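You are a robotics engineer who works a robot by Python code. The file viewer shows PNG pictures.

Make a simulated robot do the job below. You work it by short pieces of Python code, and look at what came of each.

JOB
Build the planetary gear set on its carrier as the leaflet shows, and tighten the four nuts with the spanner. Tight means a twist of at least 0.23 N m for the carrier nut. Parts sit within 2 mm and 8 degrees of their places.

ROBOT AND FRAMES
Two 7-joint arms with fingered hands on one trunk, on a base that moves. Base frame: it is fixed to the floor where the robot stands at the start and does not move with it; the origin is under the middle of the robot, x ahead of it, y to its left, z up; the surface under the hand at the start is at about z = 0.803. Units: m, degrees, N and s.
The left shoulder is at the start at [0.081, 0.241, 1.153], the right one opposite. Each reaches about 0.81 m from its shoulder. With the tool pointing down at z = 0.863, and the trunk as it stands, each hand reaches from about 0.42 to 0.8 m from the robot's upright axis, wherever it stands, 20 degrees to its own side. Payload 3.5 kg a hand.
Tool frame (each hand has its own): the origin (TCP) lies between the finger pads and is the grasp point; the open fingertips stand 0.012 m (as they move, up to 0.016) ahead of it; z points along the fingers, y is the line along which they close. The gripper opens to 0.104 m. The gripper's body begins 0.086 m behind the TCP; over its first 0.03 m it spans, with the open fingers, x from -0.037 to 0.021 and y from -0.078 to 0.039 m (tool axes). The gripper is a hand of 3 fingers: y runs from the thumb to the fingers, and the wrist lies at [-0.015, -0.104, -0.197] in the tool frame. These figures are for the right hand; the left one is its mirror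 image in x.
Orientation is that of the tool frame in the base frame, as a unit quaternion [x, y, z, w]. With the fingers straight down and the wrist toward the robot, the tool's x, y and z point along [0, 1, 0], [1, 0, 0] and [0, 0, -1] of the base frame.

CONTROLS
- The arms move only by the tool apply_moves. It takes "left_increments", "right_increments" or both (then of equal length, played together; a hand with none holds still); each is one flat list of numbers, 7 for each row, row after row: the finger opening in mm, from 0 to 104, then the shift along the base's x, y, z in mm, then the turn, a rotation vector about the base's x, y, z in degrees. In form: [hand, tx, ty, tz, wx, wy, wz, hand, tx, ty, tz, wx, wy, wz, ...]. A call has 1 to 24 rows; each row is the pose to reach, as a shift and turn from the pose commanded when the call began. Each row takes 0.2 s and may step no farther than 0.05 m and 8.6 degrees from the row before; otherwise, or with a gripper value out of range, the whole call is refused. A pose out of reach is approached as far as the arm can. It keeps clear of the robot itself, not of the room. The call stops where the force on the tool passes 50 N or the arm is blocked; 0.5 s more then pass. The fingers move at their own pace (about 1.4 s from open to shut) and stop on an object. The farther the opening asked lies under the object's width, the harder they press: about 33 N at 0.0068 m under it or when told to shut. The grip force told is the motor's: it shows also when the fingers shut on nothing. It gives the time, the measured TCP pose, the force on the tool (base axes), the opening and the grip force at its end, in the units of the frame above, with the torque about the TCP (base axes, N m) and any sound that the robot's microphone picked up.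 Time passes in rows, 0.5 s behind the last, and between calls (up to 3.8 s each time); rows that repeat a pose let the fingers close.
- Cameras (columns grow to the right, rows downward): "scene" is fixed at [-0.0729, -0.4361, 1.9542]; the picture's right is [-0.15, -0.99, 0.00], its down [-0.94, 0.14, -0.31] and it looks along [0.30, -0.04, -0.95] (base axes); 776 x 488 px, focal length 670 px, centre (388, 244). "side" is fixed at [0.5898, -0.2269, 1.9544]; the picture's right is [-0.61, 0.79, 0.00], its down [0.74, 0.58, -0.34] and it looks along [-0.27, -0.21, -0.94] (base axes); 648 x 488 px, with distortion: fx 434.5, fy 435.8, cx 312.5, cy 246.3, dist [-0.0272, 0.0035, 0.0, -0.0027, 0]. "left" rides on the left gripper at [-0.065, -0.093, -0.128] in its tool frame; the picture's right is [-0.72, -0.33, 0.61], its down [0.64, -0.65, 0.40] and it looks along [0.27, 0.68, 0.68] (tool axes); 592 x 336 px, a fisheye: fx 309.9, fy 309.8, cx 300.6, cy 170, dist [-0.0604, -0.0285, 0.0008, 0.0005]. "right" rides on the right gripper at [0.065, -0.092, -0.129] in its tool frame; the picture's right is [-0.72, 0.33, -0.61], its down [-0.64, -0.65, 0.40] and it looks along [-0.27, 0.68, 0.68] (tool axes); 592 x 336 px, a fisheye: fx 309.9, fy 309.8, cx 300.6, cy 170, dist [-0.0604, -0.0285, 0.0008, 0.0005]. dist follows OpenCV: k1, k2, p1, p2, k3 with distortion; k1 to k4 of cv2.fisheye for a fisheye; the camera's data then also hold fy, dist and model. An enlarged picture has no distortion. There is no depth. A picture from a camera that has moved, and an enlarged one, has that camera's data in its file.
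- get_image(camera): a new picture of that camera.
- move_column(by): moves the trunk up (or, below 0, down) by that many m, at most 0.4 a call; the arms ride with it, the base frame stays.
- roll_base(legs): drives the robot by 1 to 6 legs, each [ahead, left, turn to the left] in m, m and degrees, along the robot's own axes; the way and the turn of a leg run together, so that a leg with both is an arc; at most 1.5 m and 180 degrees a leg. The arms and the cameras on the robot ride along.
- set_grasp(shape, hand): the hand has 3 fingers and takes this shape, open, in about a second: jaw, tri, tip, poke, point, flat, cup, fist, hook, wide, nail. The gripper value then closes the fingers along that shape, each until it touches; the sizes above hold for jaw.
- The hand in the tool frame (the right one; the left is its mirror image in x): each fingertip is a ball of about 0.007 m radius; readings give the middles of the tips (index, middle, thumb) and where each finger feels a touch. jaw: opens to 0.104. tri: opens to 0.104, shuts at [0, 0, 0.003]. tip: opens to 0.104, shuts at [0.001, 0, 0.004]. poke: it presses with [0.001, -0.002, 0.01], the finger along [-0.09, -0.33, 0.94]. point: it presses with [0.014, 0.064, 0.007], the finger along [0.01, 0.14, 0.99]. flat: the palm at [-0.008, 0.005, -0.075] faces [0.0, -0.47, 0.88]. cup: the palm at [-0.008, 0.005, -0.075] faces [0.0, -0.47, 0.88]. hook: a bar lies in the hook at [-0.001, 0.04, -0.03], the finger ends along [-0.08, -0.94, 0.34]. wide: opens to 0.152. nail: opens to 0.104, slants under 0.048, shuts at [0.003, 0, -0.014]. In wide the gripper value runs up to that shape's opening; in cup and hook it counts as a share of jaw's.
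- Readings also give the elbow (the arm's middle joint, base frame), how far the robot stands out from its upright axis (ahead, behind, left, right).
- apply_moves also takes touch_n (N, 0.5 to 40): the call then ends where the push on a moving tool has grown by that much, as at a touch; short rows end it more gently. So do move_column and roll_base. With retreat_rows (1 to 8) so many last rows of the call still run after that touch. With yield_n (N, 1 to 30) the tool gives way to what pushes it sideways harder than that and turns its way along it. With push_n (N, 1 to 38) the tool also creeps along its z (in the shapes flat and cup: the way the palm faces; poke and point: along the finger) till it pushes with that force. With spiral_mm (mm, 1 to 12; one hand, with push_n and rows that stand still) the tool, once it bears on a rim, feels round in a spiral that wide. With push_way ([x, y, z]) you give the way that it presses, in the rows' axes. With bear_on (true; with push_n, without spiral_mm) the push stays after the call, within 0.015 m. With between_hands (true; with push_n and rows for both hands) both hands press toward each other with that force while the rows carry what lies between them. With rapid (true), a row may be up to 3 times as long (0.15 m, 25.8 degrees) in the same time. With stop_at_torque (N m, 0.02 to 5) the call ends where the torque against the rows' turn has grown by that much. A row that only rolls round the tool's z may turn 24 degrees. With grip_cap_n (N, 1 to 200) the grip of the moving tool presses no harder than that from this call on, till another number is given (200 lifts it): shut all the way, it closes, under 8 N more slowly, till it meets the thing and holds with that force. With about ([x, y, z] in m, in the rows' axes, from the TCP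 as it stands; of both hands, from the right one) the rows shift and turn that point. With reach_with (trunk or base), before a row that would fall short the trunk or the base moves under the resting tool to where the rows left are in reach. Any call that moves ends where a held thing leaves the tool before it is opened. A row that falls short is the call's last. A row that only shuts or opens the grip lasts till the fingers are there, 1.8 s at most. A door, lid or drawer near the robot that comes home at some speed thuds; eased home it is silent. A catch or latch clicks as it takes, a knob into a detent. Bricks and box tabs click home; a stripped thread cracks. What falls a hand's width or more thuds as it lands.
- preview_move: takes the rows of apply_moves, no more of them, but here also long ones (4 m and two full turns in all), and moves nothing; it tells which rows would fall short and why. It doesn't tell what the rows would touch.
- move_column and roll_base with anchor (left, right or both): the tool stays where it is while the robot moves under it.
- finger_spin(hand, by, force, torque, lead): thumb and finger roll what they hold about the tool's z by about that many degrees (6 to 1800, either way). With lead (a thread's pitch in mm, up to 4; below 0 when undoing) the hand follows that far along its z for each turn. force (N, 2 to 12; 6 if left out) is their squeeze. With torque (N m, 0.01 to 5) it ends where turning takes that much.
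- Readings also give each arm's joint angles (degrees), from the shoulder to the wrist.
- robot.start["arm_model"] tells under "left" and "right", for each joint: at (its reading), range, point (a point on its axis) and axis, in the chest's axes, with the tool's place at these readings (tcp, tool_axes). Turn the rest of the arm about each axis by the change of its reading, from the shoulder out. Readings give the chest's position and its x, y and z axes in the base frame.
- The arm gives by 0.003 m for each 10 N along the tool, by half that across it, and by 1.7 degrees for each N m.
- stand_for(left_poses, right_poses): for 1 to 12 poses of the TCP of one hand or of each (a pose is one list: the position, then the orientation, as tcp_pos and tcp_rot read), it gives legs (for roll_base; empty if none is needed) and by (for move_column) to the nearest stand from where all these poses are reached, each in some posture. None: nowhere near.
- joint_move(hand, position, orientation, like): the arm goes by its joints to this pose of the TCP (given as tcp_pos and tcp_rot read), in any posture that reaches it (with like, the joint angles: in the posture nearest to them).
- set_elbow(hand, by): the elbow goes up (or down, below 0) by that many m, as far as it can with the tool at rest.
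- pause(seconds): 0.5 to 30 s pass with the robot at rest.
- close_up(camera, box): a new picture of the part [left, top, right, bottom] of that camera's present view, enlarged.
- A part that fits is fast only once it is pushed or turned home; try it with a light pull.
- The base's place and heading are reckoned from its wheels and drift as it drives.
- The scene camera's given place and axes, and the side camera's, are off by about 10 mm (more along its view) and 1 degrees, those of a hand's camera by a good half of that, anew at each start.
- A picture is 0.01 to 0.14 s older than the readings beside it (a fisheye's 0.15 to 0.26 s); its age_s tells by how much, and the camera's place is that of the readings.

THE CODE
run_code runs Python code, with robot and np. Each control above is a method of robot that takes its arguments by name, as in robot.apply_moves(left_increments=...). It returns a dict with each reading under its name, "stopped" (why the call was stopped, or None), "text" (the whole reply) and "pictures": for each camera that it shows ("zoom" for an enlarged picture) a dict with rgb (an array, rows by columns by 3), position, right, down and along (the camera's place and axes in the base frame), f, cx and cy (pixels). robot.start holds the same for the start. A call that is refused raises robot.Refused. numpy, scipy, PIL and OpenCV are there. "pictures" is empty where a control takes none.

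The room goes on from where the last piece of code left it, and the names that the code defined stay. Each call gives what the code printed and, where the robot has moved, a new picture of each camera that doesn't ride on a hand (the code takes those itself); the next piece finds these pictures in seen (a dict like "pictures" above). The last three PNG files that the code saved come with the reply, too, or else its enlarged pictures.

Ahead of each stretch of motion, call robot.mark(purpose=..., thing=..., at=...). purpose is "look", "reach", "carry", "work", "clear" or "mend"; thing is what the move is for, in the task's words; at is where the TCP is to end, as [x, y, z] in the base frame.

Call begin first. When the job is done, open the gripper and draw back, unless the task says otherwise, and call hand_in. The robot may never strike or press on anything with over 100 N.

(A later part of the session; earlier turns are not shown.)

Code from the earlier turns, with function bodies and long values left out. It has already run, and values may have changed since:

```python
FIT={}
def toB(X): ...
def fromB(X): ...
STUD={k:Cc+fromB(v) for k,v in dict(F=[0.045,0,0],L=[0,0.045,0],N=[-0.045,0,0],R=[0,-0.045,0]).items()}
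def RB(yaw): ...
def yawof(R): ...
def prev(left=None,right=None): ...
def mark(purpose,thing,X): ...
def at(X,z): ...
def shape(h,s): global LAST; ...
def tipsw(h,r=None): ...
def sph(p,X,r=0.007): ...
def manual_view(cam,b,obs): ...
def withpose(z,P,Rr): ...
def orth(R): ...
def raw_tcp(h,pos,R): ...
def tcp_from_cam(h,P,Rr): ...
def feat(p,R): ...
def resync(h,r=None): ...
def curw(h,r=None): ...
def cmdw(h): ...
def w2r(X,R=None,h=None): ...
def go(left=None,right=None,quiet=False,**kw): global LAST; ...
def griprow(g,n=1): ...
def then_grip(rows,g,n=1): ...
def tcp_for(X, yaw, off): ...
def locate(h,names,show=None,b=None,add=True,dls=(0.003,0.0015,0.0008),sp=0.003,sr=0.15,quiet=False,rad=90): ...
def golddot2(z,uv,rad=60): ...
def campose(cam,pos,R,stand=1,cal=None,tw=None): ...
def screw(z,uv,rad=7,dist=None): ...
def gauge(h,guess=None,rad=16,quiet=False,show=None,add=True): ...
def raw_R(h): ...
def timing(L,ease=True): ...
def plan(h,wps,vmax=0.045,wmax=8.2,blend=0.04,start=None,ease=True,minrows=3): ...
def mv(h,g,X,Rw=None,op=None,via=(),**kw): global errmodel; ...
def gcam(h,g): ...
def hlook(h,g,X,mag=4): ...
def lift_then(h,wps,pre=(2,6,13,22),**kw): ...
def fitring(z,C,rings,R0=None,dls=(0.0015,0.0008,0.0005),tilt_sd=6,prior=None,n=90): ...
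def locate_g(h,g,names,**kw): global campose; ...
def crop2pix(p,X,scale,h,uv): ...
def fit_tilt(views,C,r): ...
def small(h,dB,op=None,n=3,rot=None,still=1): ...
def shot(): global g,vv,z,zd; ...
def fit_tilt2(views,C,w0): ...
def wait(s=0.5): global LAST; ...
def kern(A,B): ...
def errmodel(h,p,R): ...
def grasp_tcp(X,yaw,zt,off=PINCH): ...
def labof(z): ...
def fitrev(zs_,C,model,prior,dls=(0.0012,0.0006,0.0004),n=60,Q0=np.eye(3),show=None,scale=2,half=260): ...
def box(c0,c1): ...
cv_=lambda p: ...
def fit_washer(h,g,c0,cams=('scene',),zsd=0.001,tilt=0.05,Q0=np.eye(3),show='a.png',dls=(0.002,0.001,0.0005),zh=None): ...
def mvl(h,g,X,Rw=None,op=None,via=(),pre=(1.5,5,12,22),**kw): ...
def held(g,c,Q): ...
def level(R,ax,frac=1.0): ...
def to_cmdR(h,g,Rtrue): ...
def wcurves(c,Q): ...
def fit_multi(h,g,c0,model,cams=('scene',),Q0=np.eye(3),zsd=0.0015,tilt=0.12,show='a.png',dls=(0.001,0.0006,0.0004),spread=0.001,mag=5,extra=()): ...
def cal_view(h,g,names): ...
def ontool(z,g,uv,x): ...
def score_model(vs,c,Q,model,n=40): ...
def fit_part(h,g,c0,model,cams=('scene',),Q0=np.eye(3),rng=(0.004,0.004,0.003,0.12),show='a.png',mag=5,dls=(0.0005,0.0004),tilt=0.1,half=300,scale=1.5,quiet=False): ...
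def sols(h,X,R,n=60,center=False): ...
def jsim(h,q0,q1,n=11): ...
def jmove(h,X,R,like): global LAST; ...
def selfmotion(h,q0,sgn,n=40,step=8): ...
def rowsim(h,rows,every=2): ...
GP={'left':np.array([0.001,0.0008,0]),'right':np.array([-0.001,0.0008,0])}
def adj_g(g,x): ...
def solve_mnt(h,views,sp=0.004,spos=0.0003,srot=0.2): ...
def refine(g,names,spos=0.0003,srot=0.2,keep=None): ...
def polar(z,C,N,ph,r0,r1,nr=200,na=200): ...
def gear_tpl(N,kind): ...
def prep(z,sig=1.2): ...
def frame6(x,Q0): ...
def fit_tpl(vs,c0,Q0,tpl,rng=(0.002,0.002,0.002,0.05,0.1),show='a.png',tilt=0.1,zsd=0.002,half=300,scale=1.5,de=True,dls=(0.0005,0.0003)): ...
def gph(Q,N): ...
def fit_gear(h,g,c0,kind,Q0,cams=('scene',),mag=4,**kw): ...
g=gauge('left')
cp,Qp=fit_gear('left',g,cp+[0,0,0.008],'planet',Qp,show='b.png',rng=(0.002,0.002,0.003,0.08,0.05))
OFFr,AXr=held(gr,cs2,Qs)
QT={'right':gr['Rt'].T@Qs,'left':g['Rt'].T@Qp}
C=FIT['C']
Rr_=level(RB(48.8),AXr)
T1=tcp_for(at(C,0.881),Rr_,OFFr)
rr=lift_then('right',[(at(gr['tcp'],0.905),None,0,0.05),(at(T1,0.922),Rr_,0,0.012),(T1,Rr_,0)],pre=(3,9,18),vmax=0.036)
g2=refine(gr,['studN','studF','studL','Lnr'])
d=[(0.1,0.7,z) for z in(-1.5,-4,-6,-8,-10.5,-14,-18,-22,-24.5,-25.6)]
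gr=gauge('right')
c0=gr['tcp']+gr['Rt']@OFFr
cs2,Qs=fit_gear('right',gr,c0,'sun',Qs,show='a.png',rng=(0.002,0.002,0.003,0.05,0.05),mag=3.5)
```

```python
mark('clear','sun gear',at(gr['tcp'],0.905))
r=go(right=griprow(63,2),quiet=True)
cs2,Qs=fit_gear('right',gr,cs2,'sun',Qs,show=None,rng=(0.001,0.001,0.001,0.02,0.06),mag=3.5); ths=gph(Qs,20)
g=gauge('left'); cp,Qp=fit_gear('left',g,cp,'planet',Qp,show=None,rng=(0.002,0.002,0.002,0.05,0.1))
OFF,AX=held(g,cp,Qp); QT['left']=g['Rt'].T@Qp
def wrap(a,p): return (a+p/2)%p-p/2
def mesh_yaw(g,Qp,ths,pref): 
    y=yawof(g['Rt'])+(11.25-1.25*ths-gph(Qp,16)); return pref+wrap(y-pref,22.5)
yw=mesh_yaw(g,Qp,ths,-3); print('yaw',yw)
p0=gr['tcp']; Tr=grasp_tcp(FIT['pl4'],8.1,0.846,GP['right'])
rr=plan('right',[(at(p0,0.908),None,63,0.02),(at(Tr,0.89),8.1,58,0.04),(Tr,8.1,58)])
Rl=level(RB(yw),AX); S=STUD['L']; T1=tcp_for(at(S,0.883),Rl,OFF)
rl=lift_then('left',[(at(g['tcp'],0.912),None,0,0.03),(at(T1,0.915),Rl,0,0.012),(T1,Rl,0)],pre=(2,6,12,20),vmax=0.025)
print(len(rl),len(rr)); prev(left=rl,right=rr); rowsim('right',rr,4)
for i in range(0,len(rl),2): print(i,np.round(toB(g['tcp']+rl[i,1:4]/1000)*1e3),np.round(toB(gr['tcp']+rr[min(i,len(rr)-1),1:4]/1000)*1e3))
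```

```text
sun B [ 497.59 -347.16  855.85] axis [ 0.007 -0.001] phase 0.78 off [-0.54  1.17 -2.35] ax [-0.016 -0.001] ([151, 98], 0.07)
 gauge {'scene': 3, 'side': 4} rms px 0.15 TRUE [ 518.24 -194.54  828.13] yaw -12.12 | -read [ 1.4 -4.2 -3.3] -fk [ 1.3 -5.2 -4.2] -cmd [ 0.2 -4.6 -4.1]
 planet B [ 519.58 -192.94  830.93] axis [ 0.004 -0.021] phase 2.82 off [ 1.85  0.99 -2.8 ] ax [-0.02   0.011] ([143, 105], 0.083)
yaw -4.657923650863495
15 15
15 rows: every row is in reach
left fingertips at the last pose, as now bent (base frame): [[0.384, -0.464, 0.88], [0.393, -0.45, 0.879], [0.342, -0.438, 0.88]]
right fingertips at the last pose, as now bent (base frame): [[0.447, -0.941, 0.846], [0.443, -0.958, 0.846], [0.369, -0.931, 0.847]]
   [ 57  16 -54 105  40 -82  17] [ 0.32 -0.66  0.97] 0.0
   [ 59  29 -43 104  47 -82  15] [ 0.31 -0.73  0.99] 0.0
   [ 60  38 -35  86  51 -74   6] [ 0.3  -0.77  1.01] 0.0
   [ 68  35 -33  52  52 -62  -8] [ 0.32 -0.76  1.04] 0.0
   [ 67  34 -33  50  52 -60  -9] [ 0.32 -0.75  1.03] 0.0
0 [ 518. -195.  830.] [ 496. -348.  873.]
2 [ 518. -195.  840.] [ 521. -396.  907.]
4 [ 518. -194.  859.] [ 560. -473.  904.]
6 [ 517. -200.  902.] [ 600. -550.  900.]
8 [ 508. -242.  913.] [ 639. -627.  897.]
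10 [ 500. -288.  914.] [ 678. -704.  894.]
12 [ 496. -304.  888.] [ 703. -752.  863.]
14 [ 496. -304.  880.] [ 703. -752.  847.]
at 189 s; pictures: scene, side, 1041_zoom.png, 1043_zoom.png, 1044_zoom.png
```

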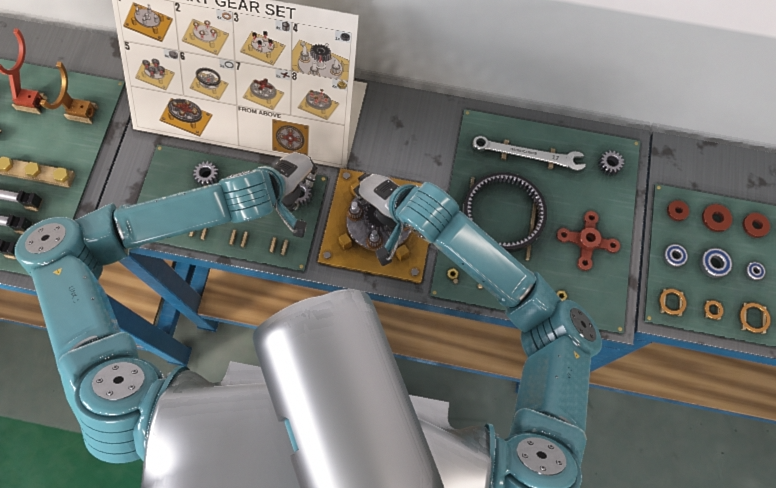

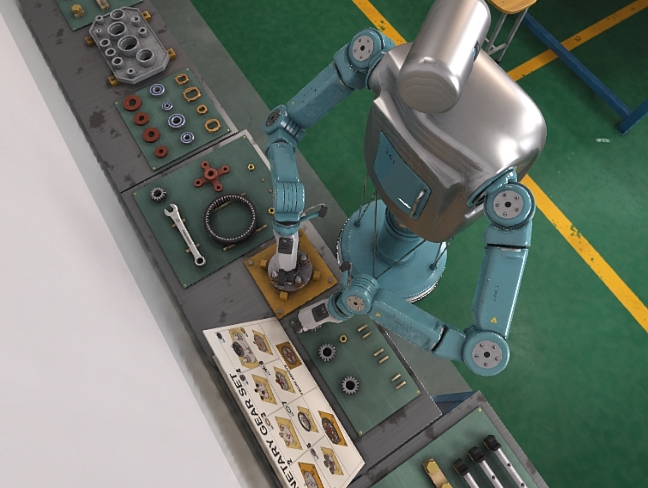

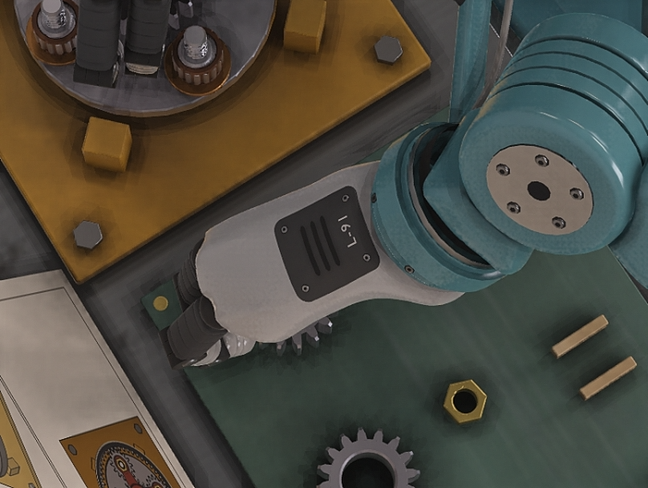

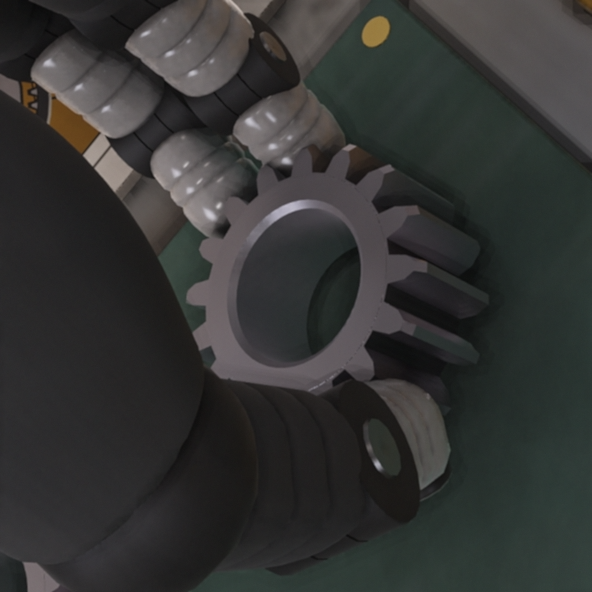

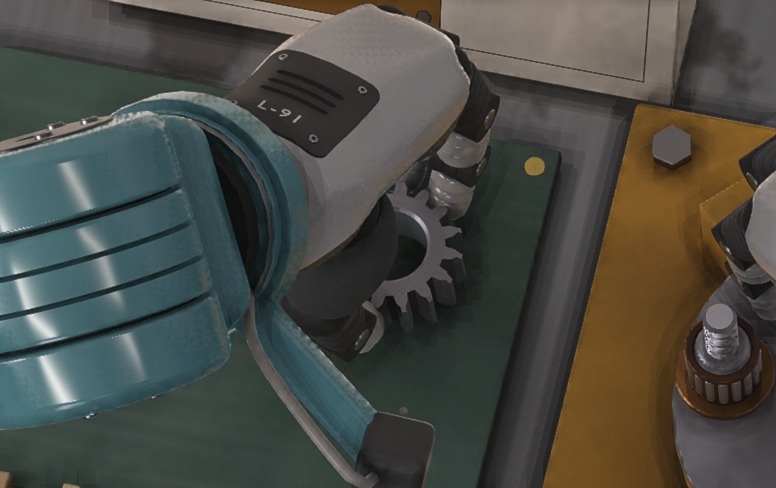

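```python
rr=lift_then('right',[(at(p0,0.912),None,63,0.012),(at(Tr,0.89),8.1,58,0.04),(Tr,8.1,58)],pre=(10,30))
mark('carry','planet gear',T1)
r=go(left=np.vstack([rl,rl[-1:]]),right=rr)
g=gauge('left'); gr=gauge('right'); c0=g['tcp']+g['Rt']@OFF; print(toB(c0)*1e3)
cp,Qp=fit_gear('left',g,c0,'planet',g['Rt']@QT['left'],show='a.png',rng=(0.002,0.002,0.002,0.05,0.1))
cs2,Qs=fit_gear('left',g,cs2,'sun',Qs,show='b.png',rng=(0.001,0.001,0.001,0.01,0.06),mag=3.5,tilt=0.01)
cp4,Qp4=fit_gear('right',gr,at(FIT['pl4'],0.823),'planet',-3.15,show='c.png',rng=(0.002,0.002,0.001,0.01,0.05),tilt=0.01)
```

```text
read-cmd [ 0.6  1.  -0.6]
  read-cmd [-0.7 -0.  -0.1]
left t=192.3 B=[ 497.2 -303.2  879.6] yaw=-4.8 tilt=[-1.5 -0.8] F=[ 0.8 -0.1 -1.4] T=[ 0.   -0.01 -0.01] open=36.5 gf=15.3 q=[71.6, 27.2, -73.8, 117.2, 31.8, -92.2, 73.6]
right t=192.3 B=[ 700.4 -751.   845.9] yaw=8.2 tilt=[-0.3  0.2] F=[-0.3 -0.2 -0.3] T=[-0.01 -0.03 -0.01] open=58.7 gf=0.1 q=[66.7, 33.9, -31.8, 50.5, 50.3, -61.4, -9.2]
  > left_touch: [[-0.004, 0.0198, 0.0029], [0.0095, 0.0207, 0.0043], [0.0009, -0.0216, 0.0032]]
  > left joints allow a turn about the tool's z of: [220.0, -100.0]
  > right joints allow a turn about the tool's z of: [80.0, -20.0]
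 gauge {'scene': 3, 'side': 4} rms px 0.12 TRUE [ 496.55 -304.3   878.78] yaw -4.73 | -read [-0.1 -5.6 -4.2] -fk [ 1.7 -4.6 -4.3] -cmd [ 0.5 -4.5 -4.9]
 gauge {'scene': 2, 'side': 3} rms px 0.22 TRUE [ 700.42 -750.2   846.26] yaw 8.13 | -read [ 0.1 -5.3 -3.3] -fk [ 0.3 -5.3 -4. ] -cmd [-0.6 -5.4 -3.4]
[ 497.6544 -302.4768  881.5469]
 planet B [ 497.14 -302.2   881.99] axis [-0.004  0.025] phase 10.56 off [ 2.07  0.46 -3.25] ax [0.001 0.007] ([138, 70], 0.058)
 sun B [ 497.76 -346.94  855.45] axis [ 0.007 -0.001] phase 0.78 off [-41.85   4.41  24.37] ax [-0.023  0.02 ] ([180, 162], 0.086)
 planet B [ 702.93 -752.01  822.17] axis [-0.003  0.004] phase -3.26 off [-2.07  2.3  24.1 ] ax [ 0.001 -0.006] ([177, 93], 0.076)
at 192 s; pictures: scene, side, a.png, b.png, c.png
```

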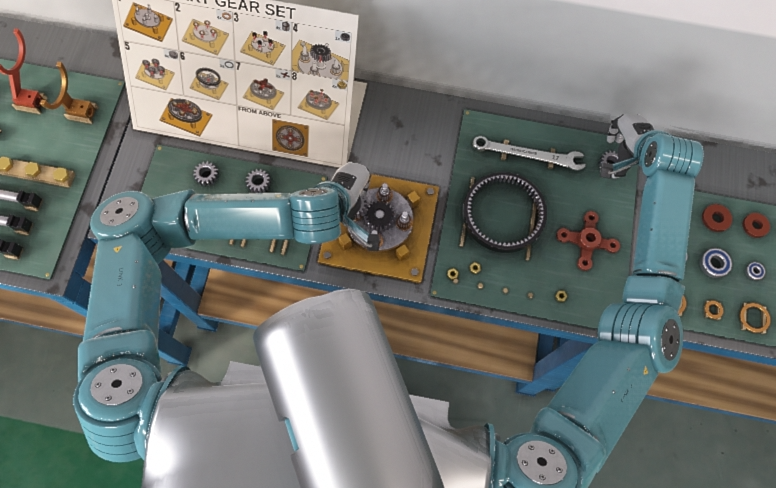

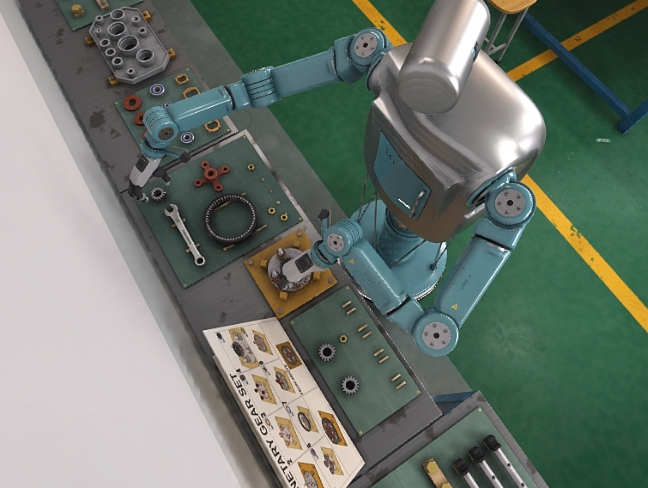

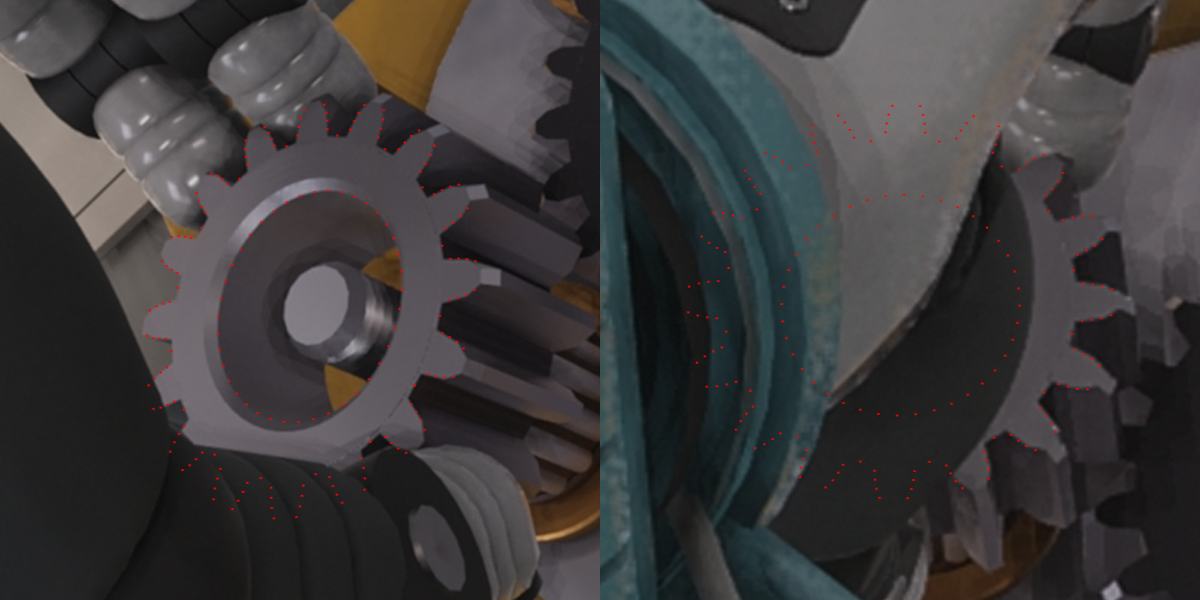

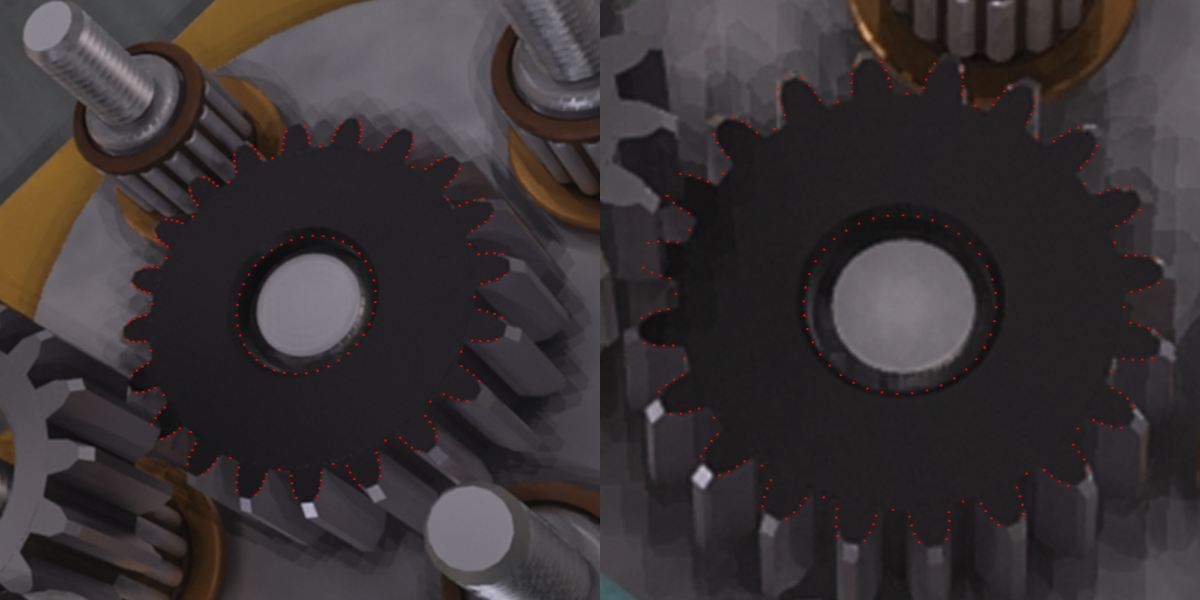

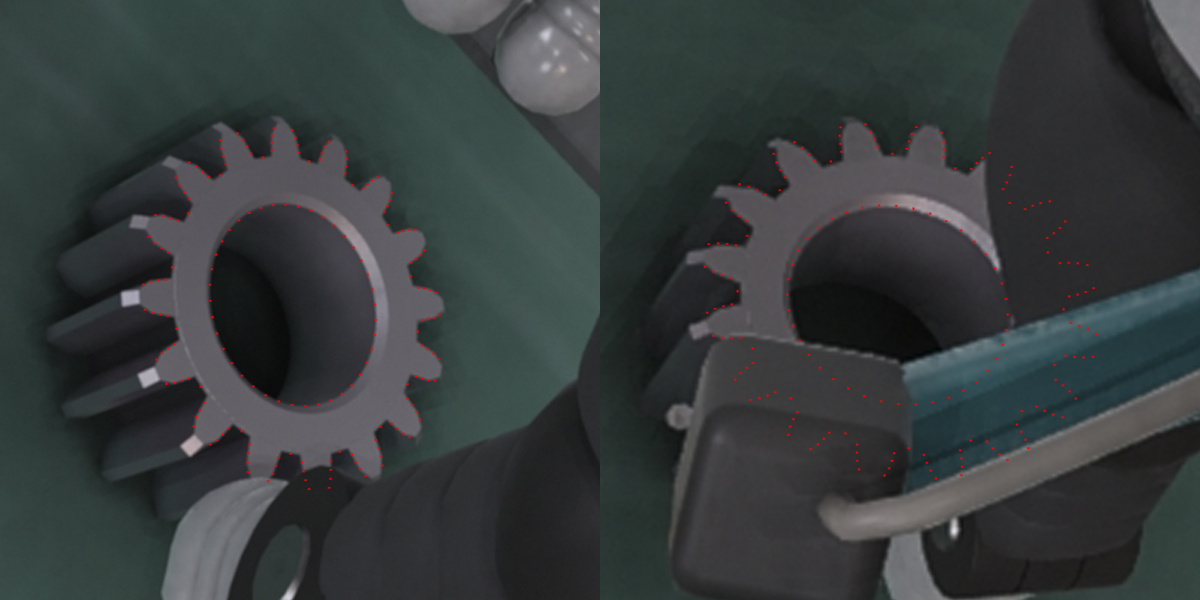

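```python
OFF,AX=held(g,cp,Qp)
zz=(-1.5,-3.8,-5.6,-7.2,-9,-11.5,-15,-19,-23,-25.3,-26.3)
w=fromB([1.0,0.2,-0.25])
rl=np.array([[0,*fromB([0.3,0.1,z]),*w] for z in zz])
cp4=at(cp4,0.823); Tr=grasp_tcp(cp4,8.1,0.820,np.array([-0.0015,0.001,0])); er=toB(Tr-gr['tcp'])*1e3; print(er)
rr=np.array([[58,*fromB([er[0]*min(1,3*f),er[1]*min(1,3*f),(er[2]-0.7)*f]),0,0,0] for f in np.array(zz)/zz[-1]])
mark('carry','planet gear',g['tcp']+[0,0,-0.0263])
r=go(left=rl,right=rr,touch_n=5)
g=gauge('left'); c0=g['tcp']+g['Rt']@OFF; print(toB(c0)*1e3)
cp,Qp=fit_gear('left',g,c0,'planet',Qp,show='a.png',rng=(0.002,0.002,0.004,0.05,0.1))
gr=gauge('right'); o=gr['Rt'].T@(cp4-gr['tcp'])*1e3; print(o,r['right_fingertips'])
```

```text
[  1.3035  -0.4618 -26.263 ]
  read-cmd [ 0.5  1.6 -0.1]
  read-cmd [ 1.  -2.1  0.9]
left t=195.0 B=[ 497.4 -302.5  853.7] yaw=-4.7 tilt=[-0.5 -0.5] F=[-1.3  0.5 -1.4] T=[-0.03  0.01  0.  ] open=36.4 gf=14.7 q=[70.3, 27.2, -76.8, 115.0, 29.3, -89.5, 74.1]
right t=195.0 B=[ 703.5 -753.2  820. ] yaw=8.2 tilt=[-0.3  0.2] F=[ 0.  -0.9  0. ] T=[ 0.02  0.02 -0.01] open=58.7 gf=0.1 q=[65.9, 32.1, -31.6, 45.4, 50.7, -57.3, -12.4]
  > left_touch: [[-0.0052, 0.0198, 0.0039], [0.0091, 0.0208, 0.0024], [-0.0001, -0.0223, 0.0029]]
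  > left joints allow a turn about the tool's z of: [220.0, -110.0]
  > right joints allow a turn about the tool's z of: [70.0, -10.0]
 gauge {'scene': 3, 'side': 4} rms px 0.16 TRUE [ 497.38 -303.48  853.6 ] yaw -4.79 | -read [ 0.5 -5.4 -3.6] -fk [ 1.2 -5.1 -4.3] -cmd [ 1.  -3.8 -3.7]
[ 497.9824 -301.4275  856.8491]
 planet B [ 498.2  -301.71  856.43] axis [0.    0.007] phase 10.38 off [ 1.81  0.7  -2.83] ax [0.    0.007] ([123, 67], 0.088)
 gauge {'scene': 2, 'side': 4} rms px 0.19 TRUE [ 702.35 -752.67  819.95] yaw 8.14 | -read [-1.  -5.3 -3.7] -fk [ 0.8 -5.4 -3.5] -cmd [ 0.1 -7.4 -2.7]
[ 0.5611  0.6517 -3.0541] [[0.0061, 0.037, 0.0044], [-0.0108, 0.0373, 0.0035], [0.0007, -0.0368, 0.0035]]
at 195 s; pictures: scene, side, a.png
```

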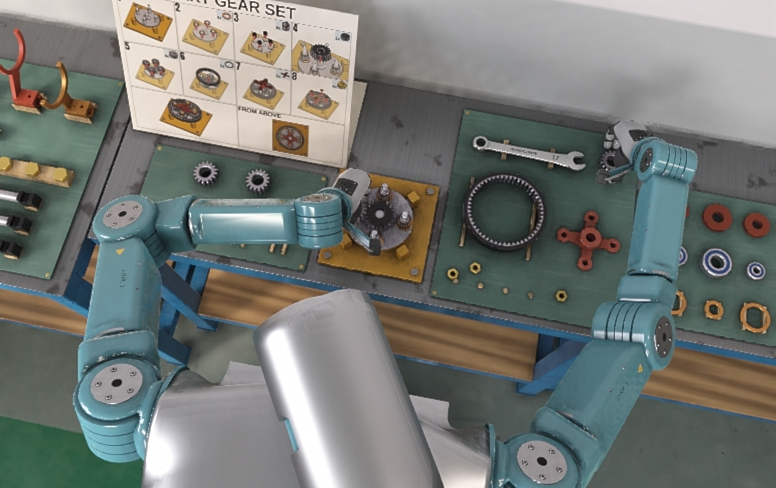

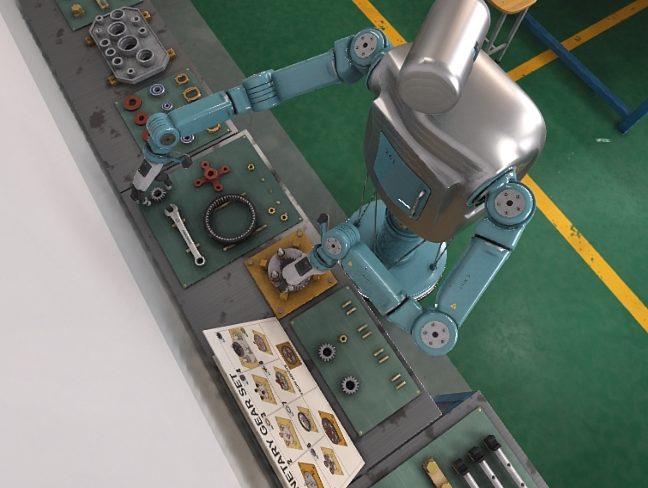

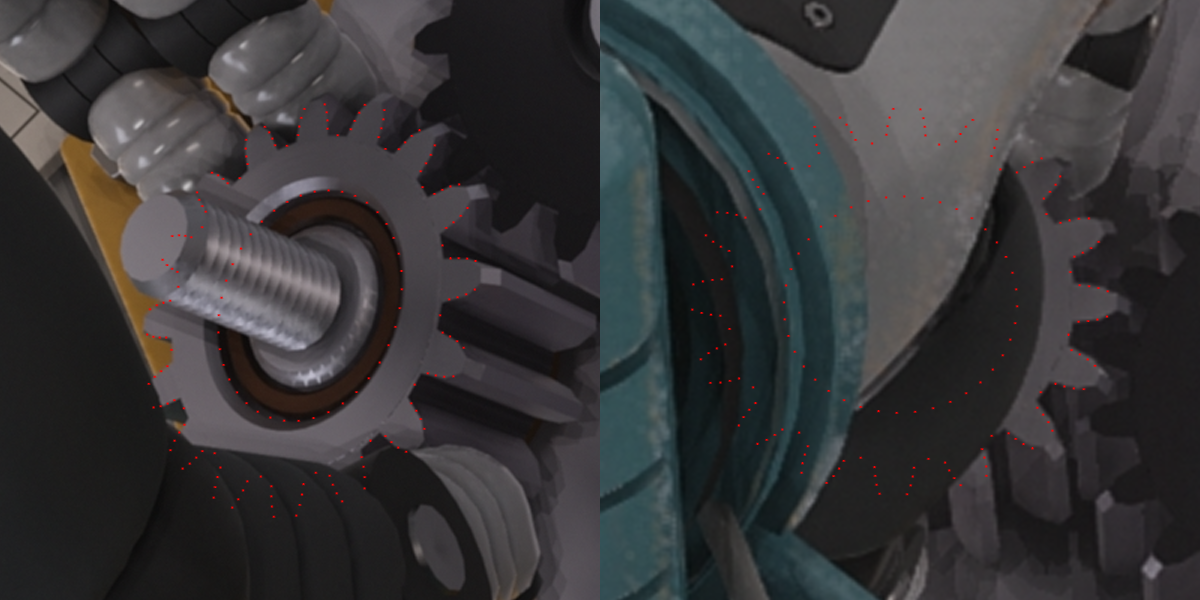

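```python
mark('clear','planet gear',at(g['tcp'],0.905))
dr=fromB([0,0.5,0])
r=go(left=griprow(54,3),right=np.array([[52,*dr,0,0,0]]+[[0,*dr,0,0,0]]*2),grip_cap_n=15)
gr=gauge('right'); g=gauge('left'); print(r['right_fingertips'])
cp4,Qp4=fit_gear('right',gr,cp4,'planet',Qp4,show='a.png',rng=(0.003,0.003,0.002,0.05,0.15))
cs2,Qs=fit_gear('left',g,cs2,'sun',Qs,show='b.png',rng=(0.001,0.001,0.001,0.01,0.06),mag=3.5,tilt=0.01); ths=gph(Qs,20)
```

```text
read-cmd [0.5 1.5 0.3]
  read-cmd [ 1.3 -1.   0.5]
left t=197.6 B=[ 497.4 -302.6  854.1] yaw=-4.7 tilt=[-0.5 -0.5] F=[-0.6  0.1 -0.1] T=[-0.01 -0.    0.02] open=53.2 gf=0.0 q=[70.3, 27.1, -76.8, 115.0, 29.3, -89.6, 74.1]
right t=197.6 B=[ 703.7 -751.4  819.6] yaw=8.2 tilt=[-0.2  0.1] F=[-0.1 -1.   0.4] T=[ 0.01 -0.01 -0.04] open=36.3 gf=12.5 q=[66.0, 31.9, -31.6, 45.4, 50.6, -57.2, -12.3]
  > right_touch: [[0.0033, 0.022, 0.0034], [-0.0074, 0.0221, 0.0045], [-0.0002, -0.0208, 0.0029]]
  > left joints allow a turn about the tool's z of: [220.0, -110.0]
  > right joints allow a turn about the tool's z of: [70.0, -10.0]
 gauge {'scene': 3, 'side': 4} rms px 0.31 TRUE [ 703.22 -750.94  820.13] yaw 8.16 | -read [-0.4 -5.1 -3.1] -fk [ 0.3 -5.8 -4.2] -cmd [ 0.9 -6.1 -2.6]
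 gauge {'scene': 3, 'side': 4} rms px 0.14 TRUE [ 497.53 -303.53  853.88] yaw -4.77 | -read [ 0.6 -5.4 -3.7] -fk [ 1.6 -4.7 -4.1] -cmd [ 1.2 -3.9 -3.5]
[[0.0056, 0.0242, 0.0034], [-0.0118, 0.0245, 0.0051], [0.0001, -0.0261, 0.0029]]
 planet B [ 703.86 -751.28  825.08] axis [ 0.013 -0.007] phase -7.05 off [-0.44  0.58 -4.95] ax [-0.012  0.012] ([143, 100], 0.082)
 sun B [ 497.88 -346.98  855.53] axis [ 0.004 -0.004] phase 0.35 off [-43.28   3.98  -1.35] ax [-0.01   0.013] ([182, 166], 0.083)
at 198 s; pictures: scene, side, a.png, b.png
```

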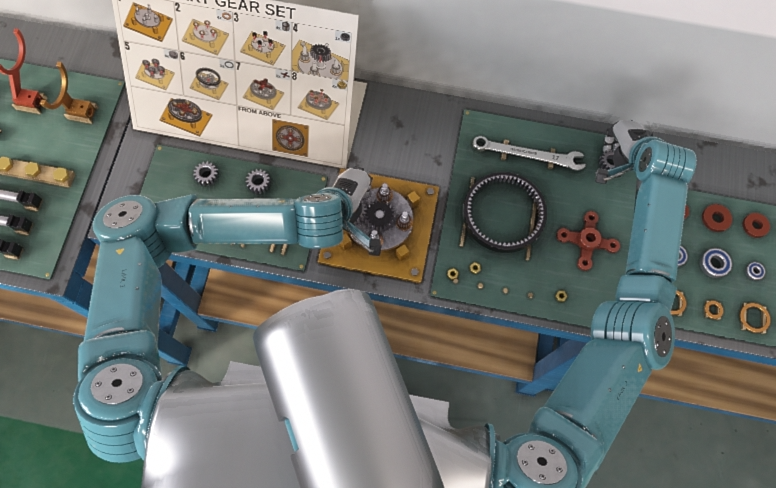

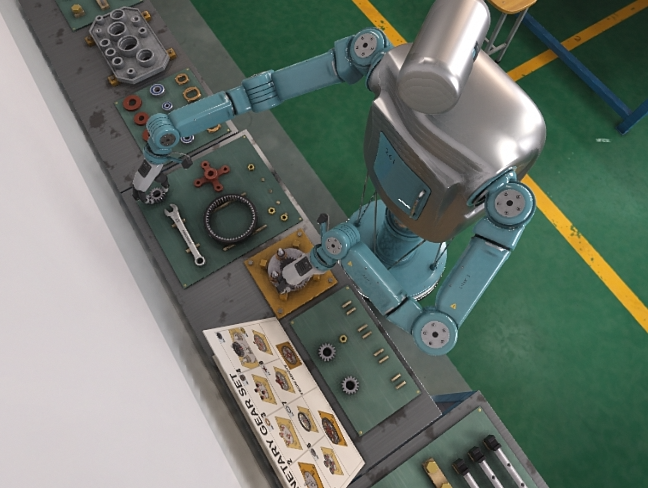

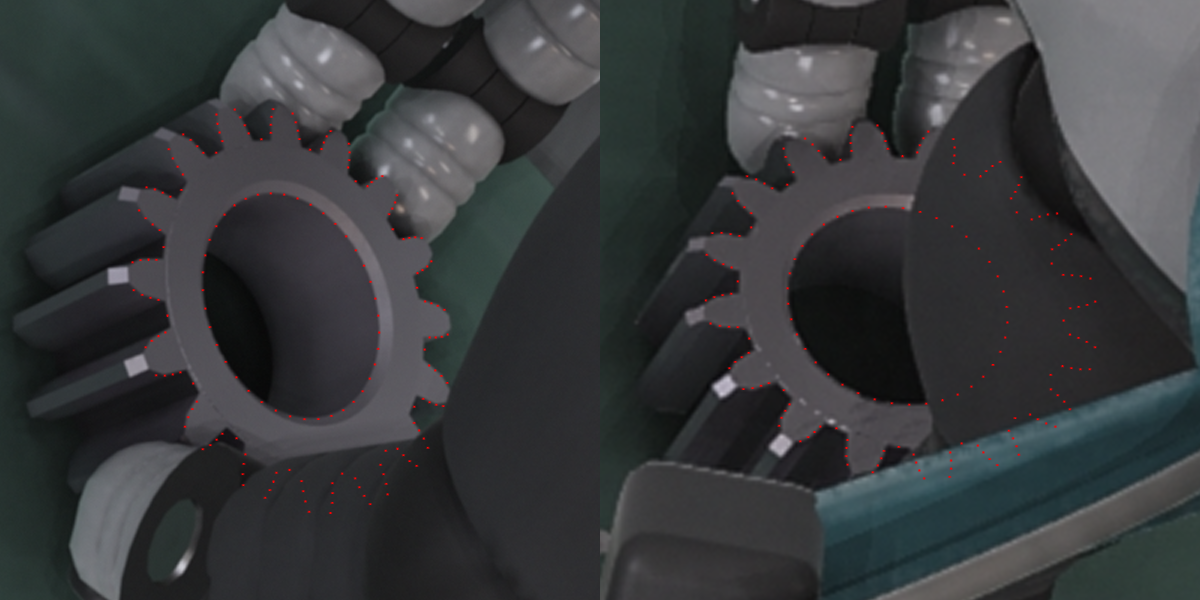

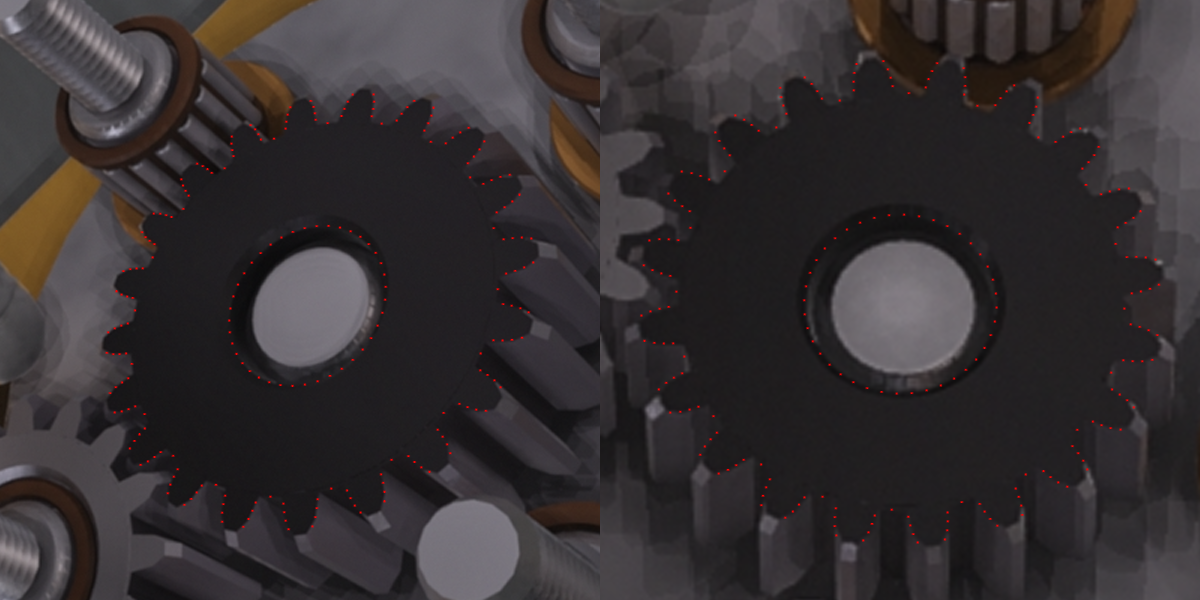

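```python
OFFr,AXr=held(gr,cp4,Qp4); OFFr=np.array([-0.0008,0.0012,-0.0035]); QT['right']=gr['Rt'].T@Qp4
yw=mesh_yaw(gr,Qp4,ths,3); print(yw)
Rr_=RB(yw); S=STUD['R']; T1=tcp_for(at(S,0.883),Rr_,OFFr)
rr=lift_then('right',[(at(gr['tcp'],0.905),None,0,0.04),(at(T1,0.915),Rr_,0,0.012),(T1,Rr_,0)],pre=(1.5,5,11,20),vmax=0.036)
p0=g['tcp']; Tl=grasp_tcp(FIT['pl2'],-80.2,0.846,np.array([0.0015,0.001,0]))
rl=lift_then('left',[(at(p0,0.912),None,54,0.012),(at(Tl,0.89),-80.2,58,0.03),(Tl,-80.2,58)],pre=(10,30))
print(len(rl),len(rr)); prev(left=rl,right=rr); rowsim('right',rr,3)
```

```text
3.5196953401207622
15 21
21 rows: every row is in reach
left fingertips at the last pose, as now bent (base frame): [[0.449, -0.309, 0.845], [0.465, -0.312, 0.846], [0.468, -0.242, 0.846]]
right fingertips at the last pose, as now bent (base frame): [[0.361, -0.532, 0.879], [0.357, -0.55, 0.879], [0.311, -0.524, 0.881]]
   [ 66  32 -31  46  51 -57 -12] [ 0.32 -0.74  1.02] 0.0
   [ 67  33 -31  48  50 -60 -10] [ 0.32 -0.75  1.03] 0.0
   [ 67  37 -32  64  49 -71   0] [ 0.32 -0.77  1.04] 0.0
   [ 60  37 -34  90  41 -80  22] [ 0.3  -0.77  1.01] 0.0
   [ 57  31 -39 105  33 -91  38] [ 0.3  -0.74  0.99] 0.0
   [  58   21  -47  113   24 -103   50] [ 0.32 -0.69  0.97] 0.0
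   [  56   12  -55  114   16 -107   58] [ 0.32 -0.64  0.96] 0.0
   [  55   13  -56  113   15 -105   58] [ 0.31 -0.64  0.95] 0.0
at 198 s; pictures: scene, side
```

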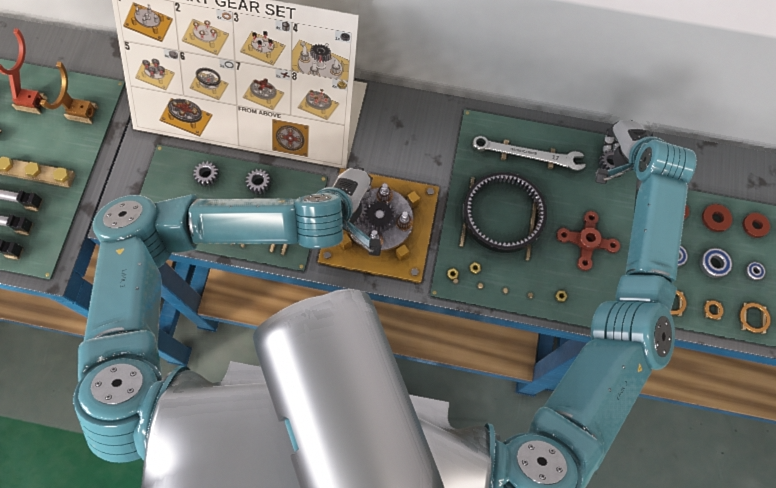

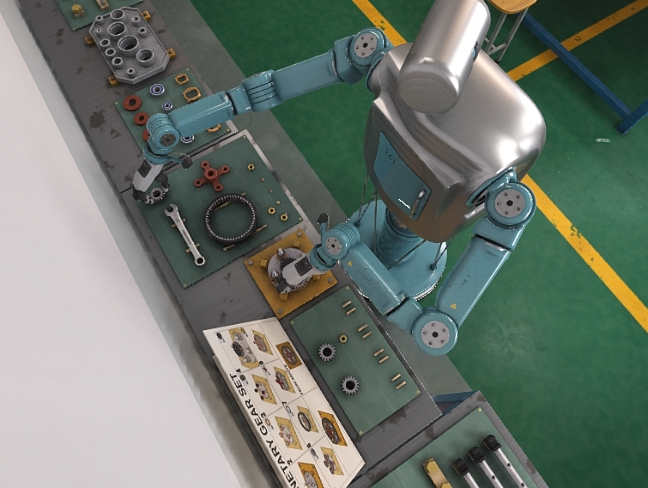

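```python
mark('carry','planet gear',T1)
r=go(left=rl,right=np.vstack([rr,rr[-1:]]))
g=gauge('left'); gr=gauge('right'); g2=refine(gr,['studN','studF','studL','post','Lfr','Lnr']); c0=g2['tcp']+g2['Rt']@OFFr; print(toB(c0)*1e3)
cp4,Qp4=fit_gear('right',g2,c0,'planet',g2['Rt']@QT['right'],cams=('side',),show='a.png',rng=(0.002,0.002,0.002,0.05,0.1))
cs2,Qs=fit_gear('right',g2,cs2,'sun',Qs,show='b.png',rng=(0.001,0.001,0.001,0.01,0.06),mag=3.5,tilt=0.01,cams=('side',)); ths=gph(Qs,20)
cp,Qp=fit_gear('left',g,at(FIT['pl2'],0.823),'planet',-1.46,show='c.png',rng=(0.002,0.002,0.001,0.01,0.05),tilt=0.01)
```

```text
read-cmd [-0.3  0.2 -0. ]
  read-cmd [-0.6 -0.7 -1.5]
left t=202.2 B=[ 529.3 -109.7  846. ] yaw=-80.2 tilt=[ 0.  -0.1] F=[ 0.8 -0.4 -1.3] T=[0.   0.   0.04] open=56.7 gf=0.0 q=[70.6, 51.9, -65.6, 83.7, 103.8, -67.5, -59.8]
right t=202.2 B=[ 495.7 -392.2  878. ] yaw=3.7 tilt=[-0.1  0.2] F=[ 0.1  0.3 -1.5] T=[ 0.03 -0.02  0.02] open=34.8 gf=14.9 q=[55.3, 13.5, -56.5, 113.1, 16.2, -104.6, 58.6]
  > right_touch: [[0.0048, 0.0213, 0.0042], [-0.0083, 0.0204, 0.0043], [-0.001, -0.022, 0.0029]]
  > left joints allow a turn about the tool's z of: [120.0, -200.0]
  > right joints allow a turn about the tool's z of: [20.0, -220.0]
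 gauge {'scene': 4, 'side': 4} rms px 0.13 TRUE [ 528.8  -109.78  845.38] yaw -80.26 | -read [ 1.9 -4.9 -4.5] -fk [ 3.2 -4.6 -4.7] -cmd [ 1.6 -4.7 -4.5]
 gauge {'scene': 3, 'side': 4} rms px 0.16 TRUE [ 496.32 -392.31  878.03] yaw 3.67 | -read [ 1.7 -6.4 -3.7] -fk [ 1.9 -6.5 -3.9] -cmd [ 1.  -7.1 -5.2]
studN 3.95 (72, 0.019, 0.97)
studF 3.96 (72, 0.022, 0.96)
studL 3.96 (72, 0.018, 0.99)
post 7.0 (72, 0.014, 0.99)
 refine {'studN': 0.07, 'studF': 0.05, 'studL': 0.03, 'post': 0.07, 'Lfr': 0.09, 'Lnr': 0.02} dtcp [0.08 0.05 0.1 ] dr [0.1  0.02 0.09]
[ 497.666  -392.9835  881.6275]
 planet B [ 497.55 -393.41  881.37] axis [ 0.012 -0.024] phase -10.52 off [-1.22  1.06 -3.25] ax [-0.024  0.007] ([141, 101], 0.075)
 sun B [ 497.44 -347.11  856.47] axis [ 0.008 -0.   ] phase 0.3 off [44.95  4.08 21.71] ax [0.001 0.004] ([168, 183], 0.099)
 planet B [ 531.38 -110.59  823.43] axis [-0.002 -0.   ] phase -1.56 off [ 2.39  1.23 21.96] ax [-0.001  0.   ] ([174, 183], 0.096)
at 202 s; pictures: scene, side, a.png, b.png, c.png
```

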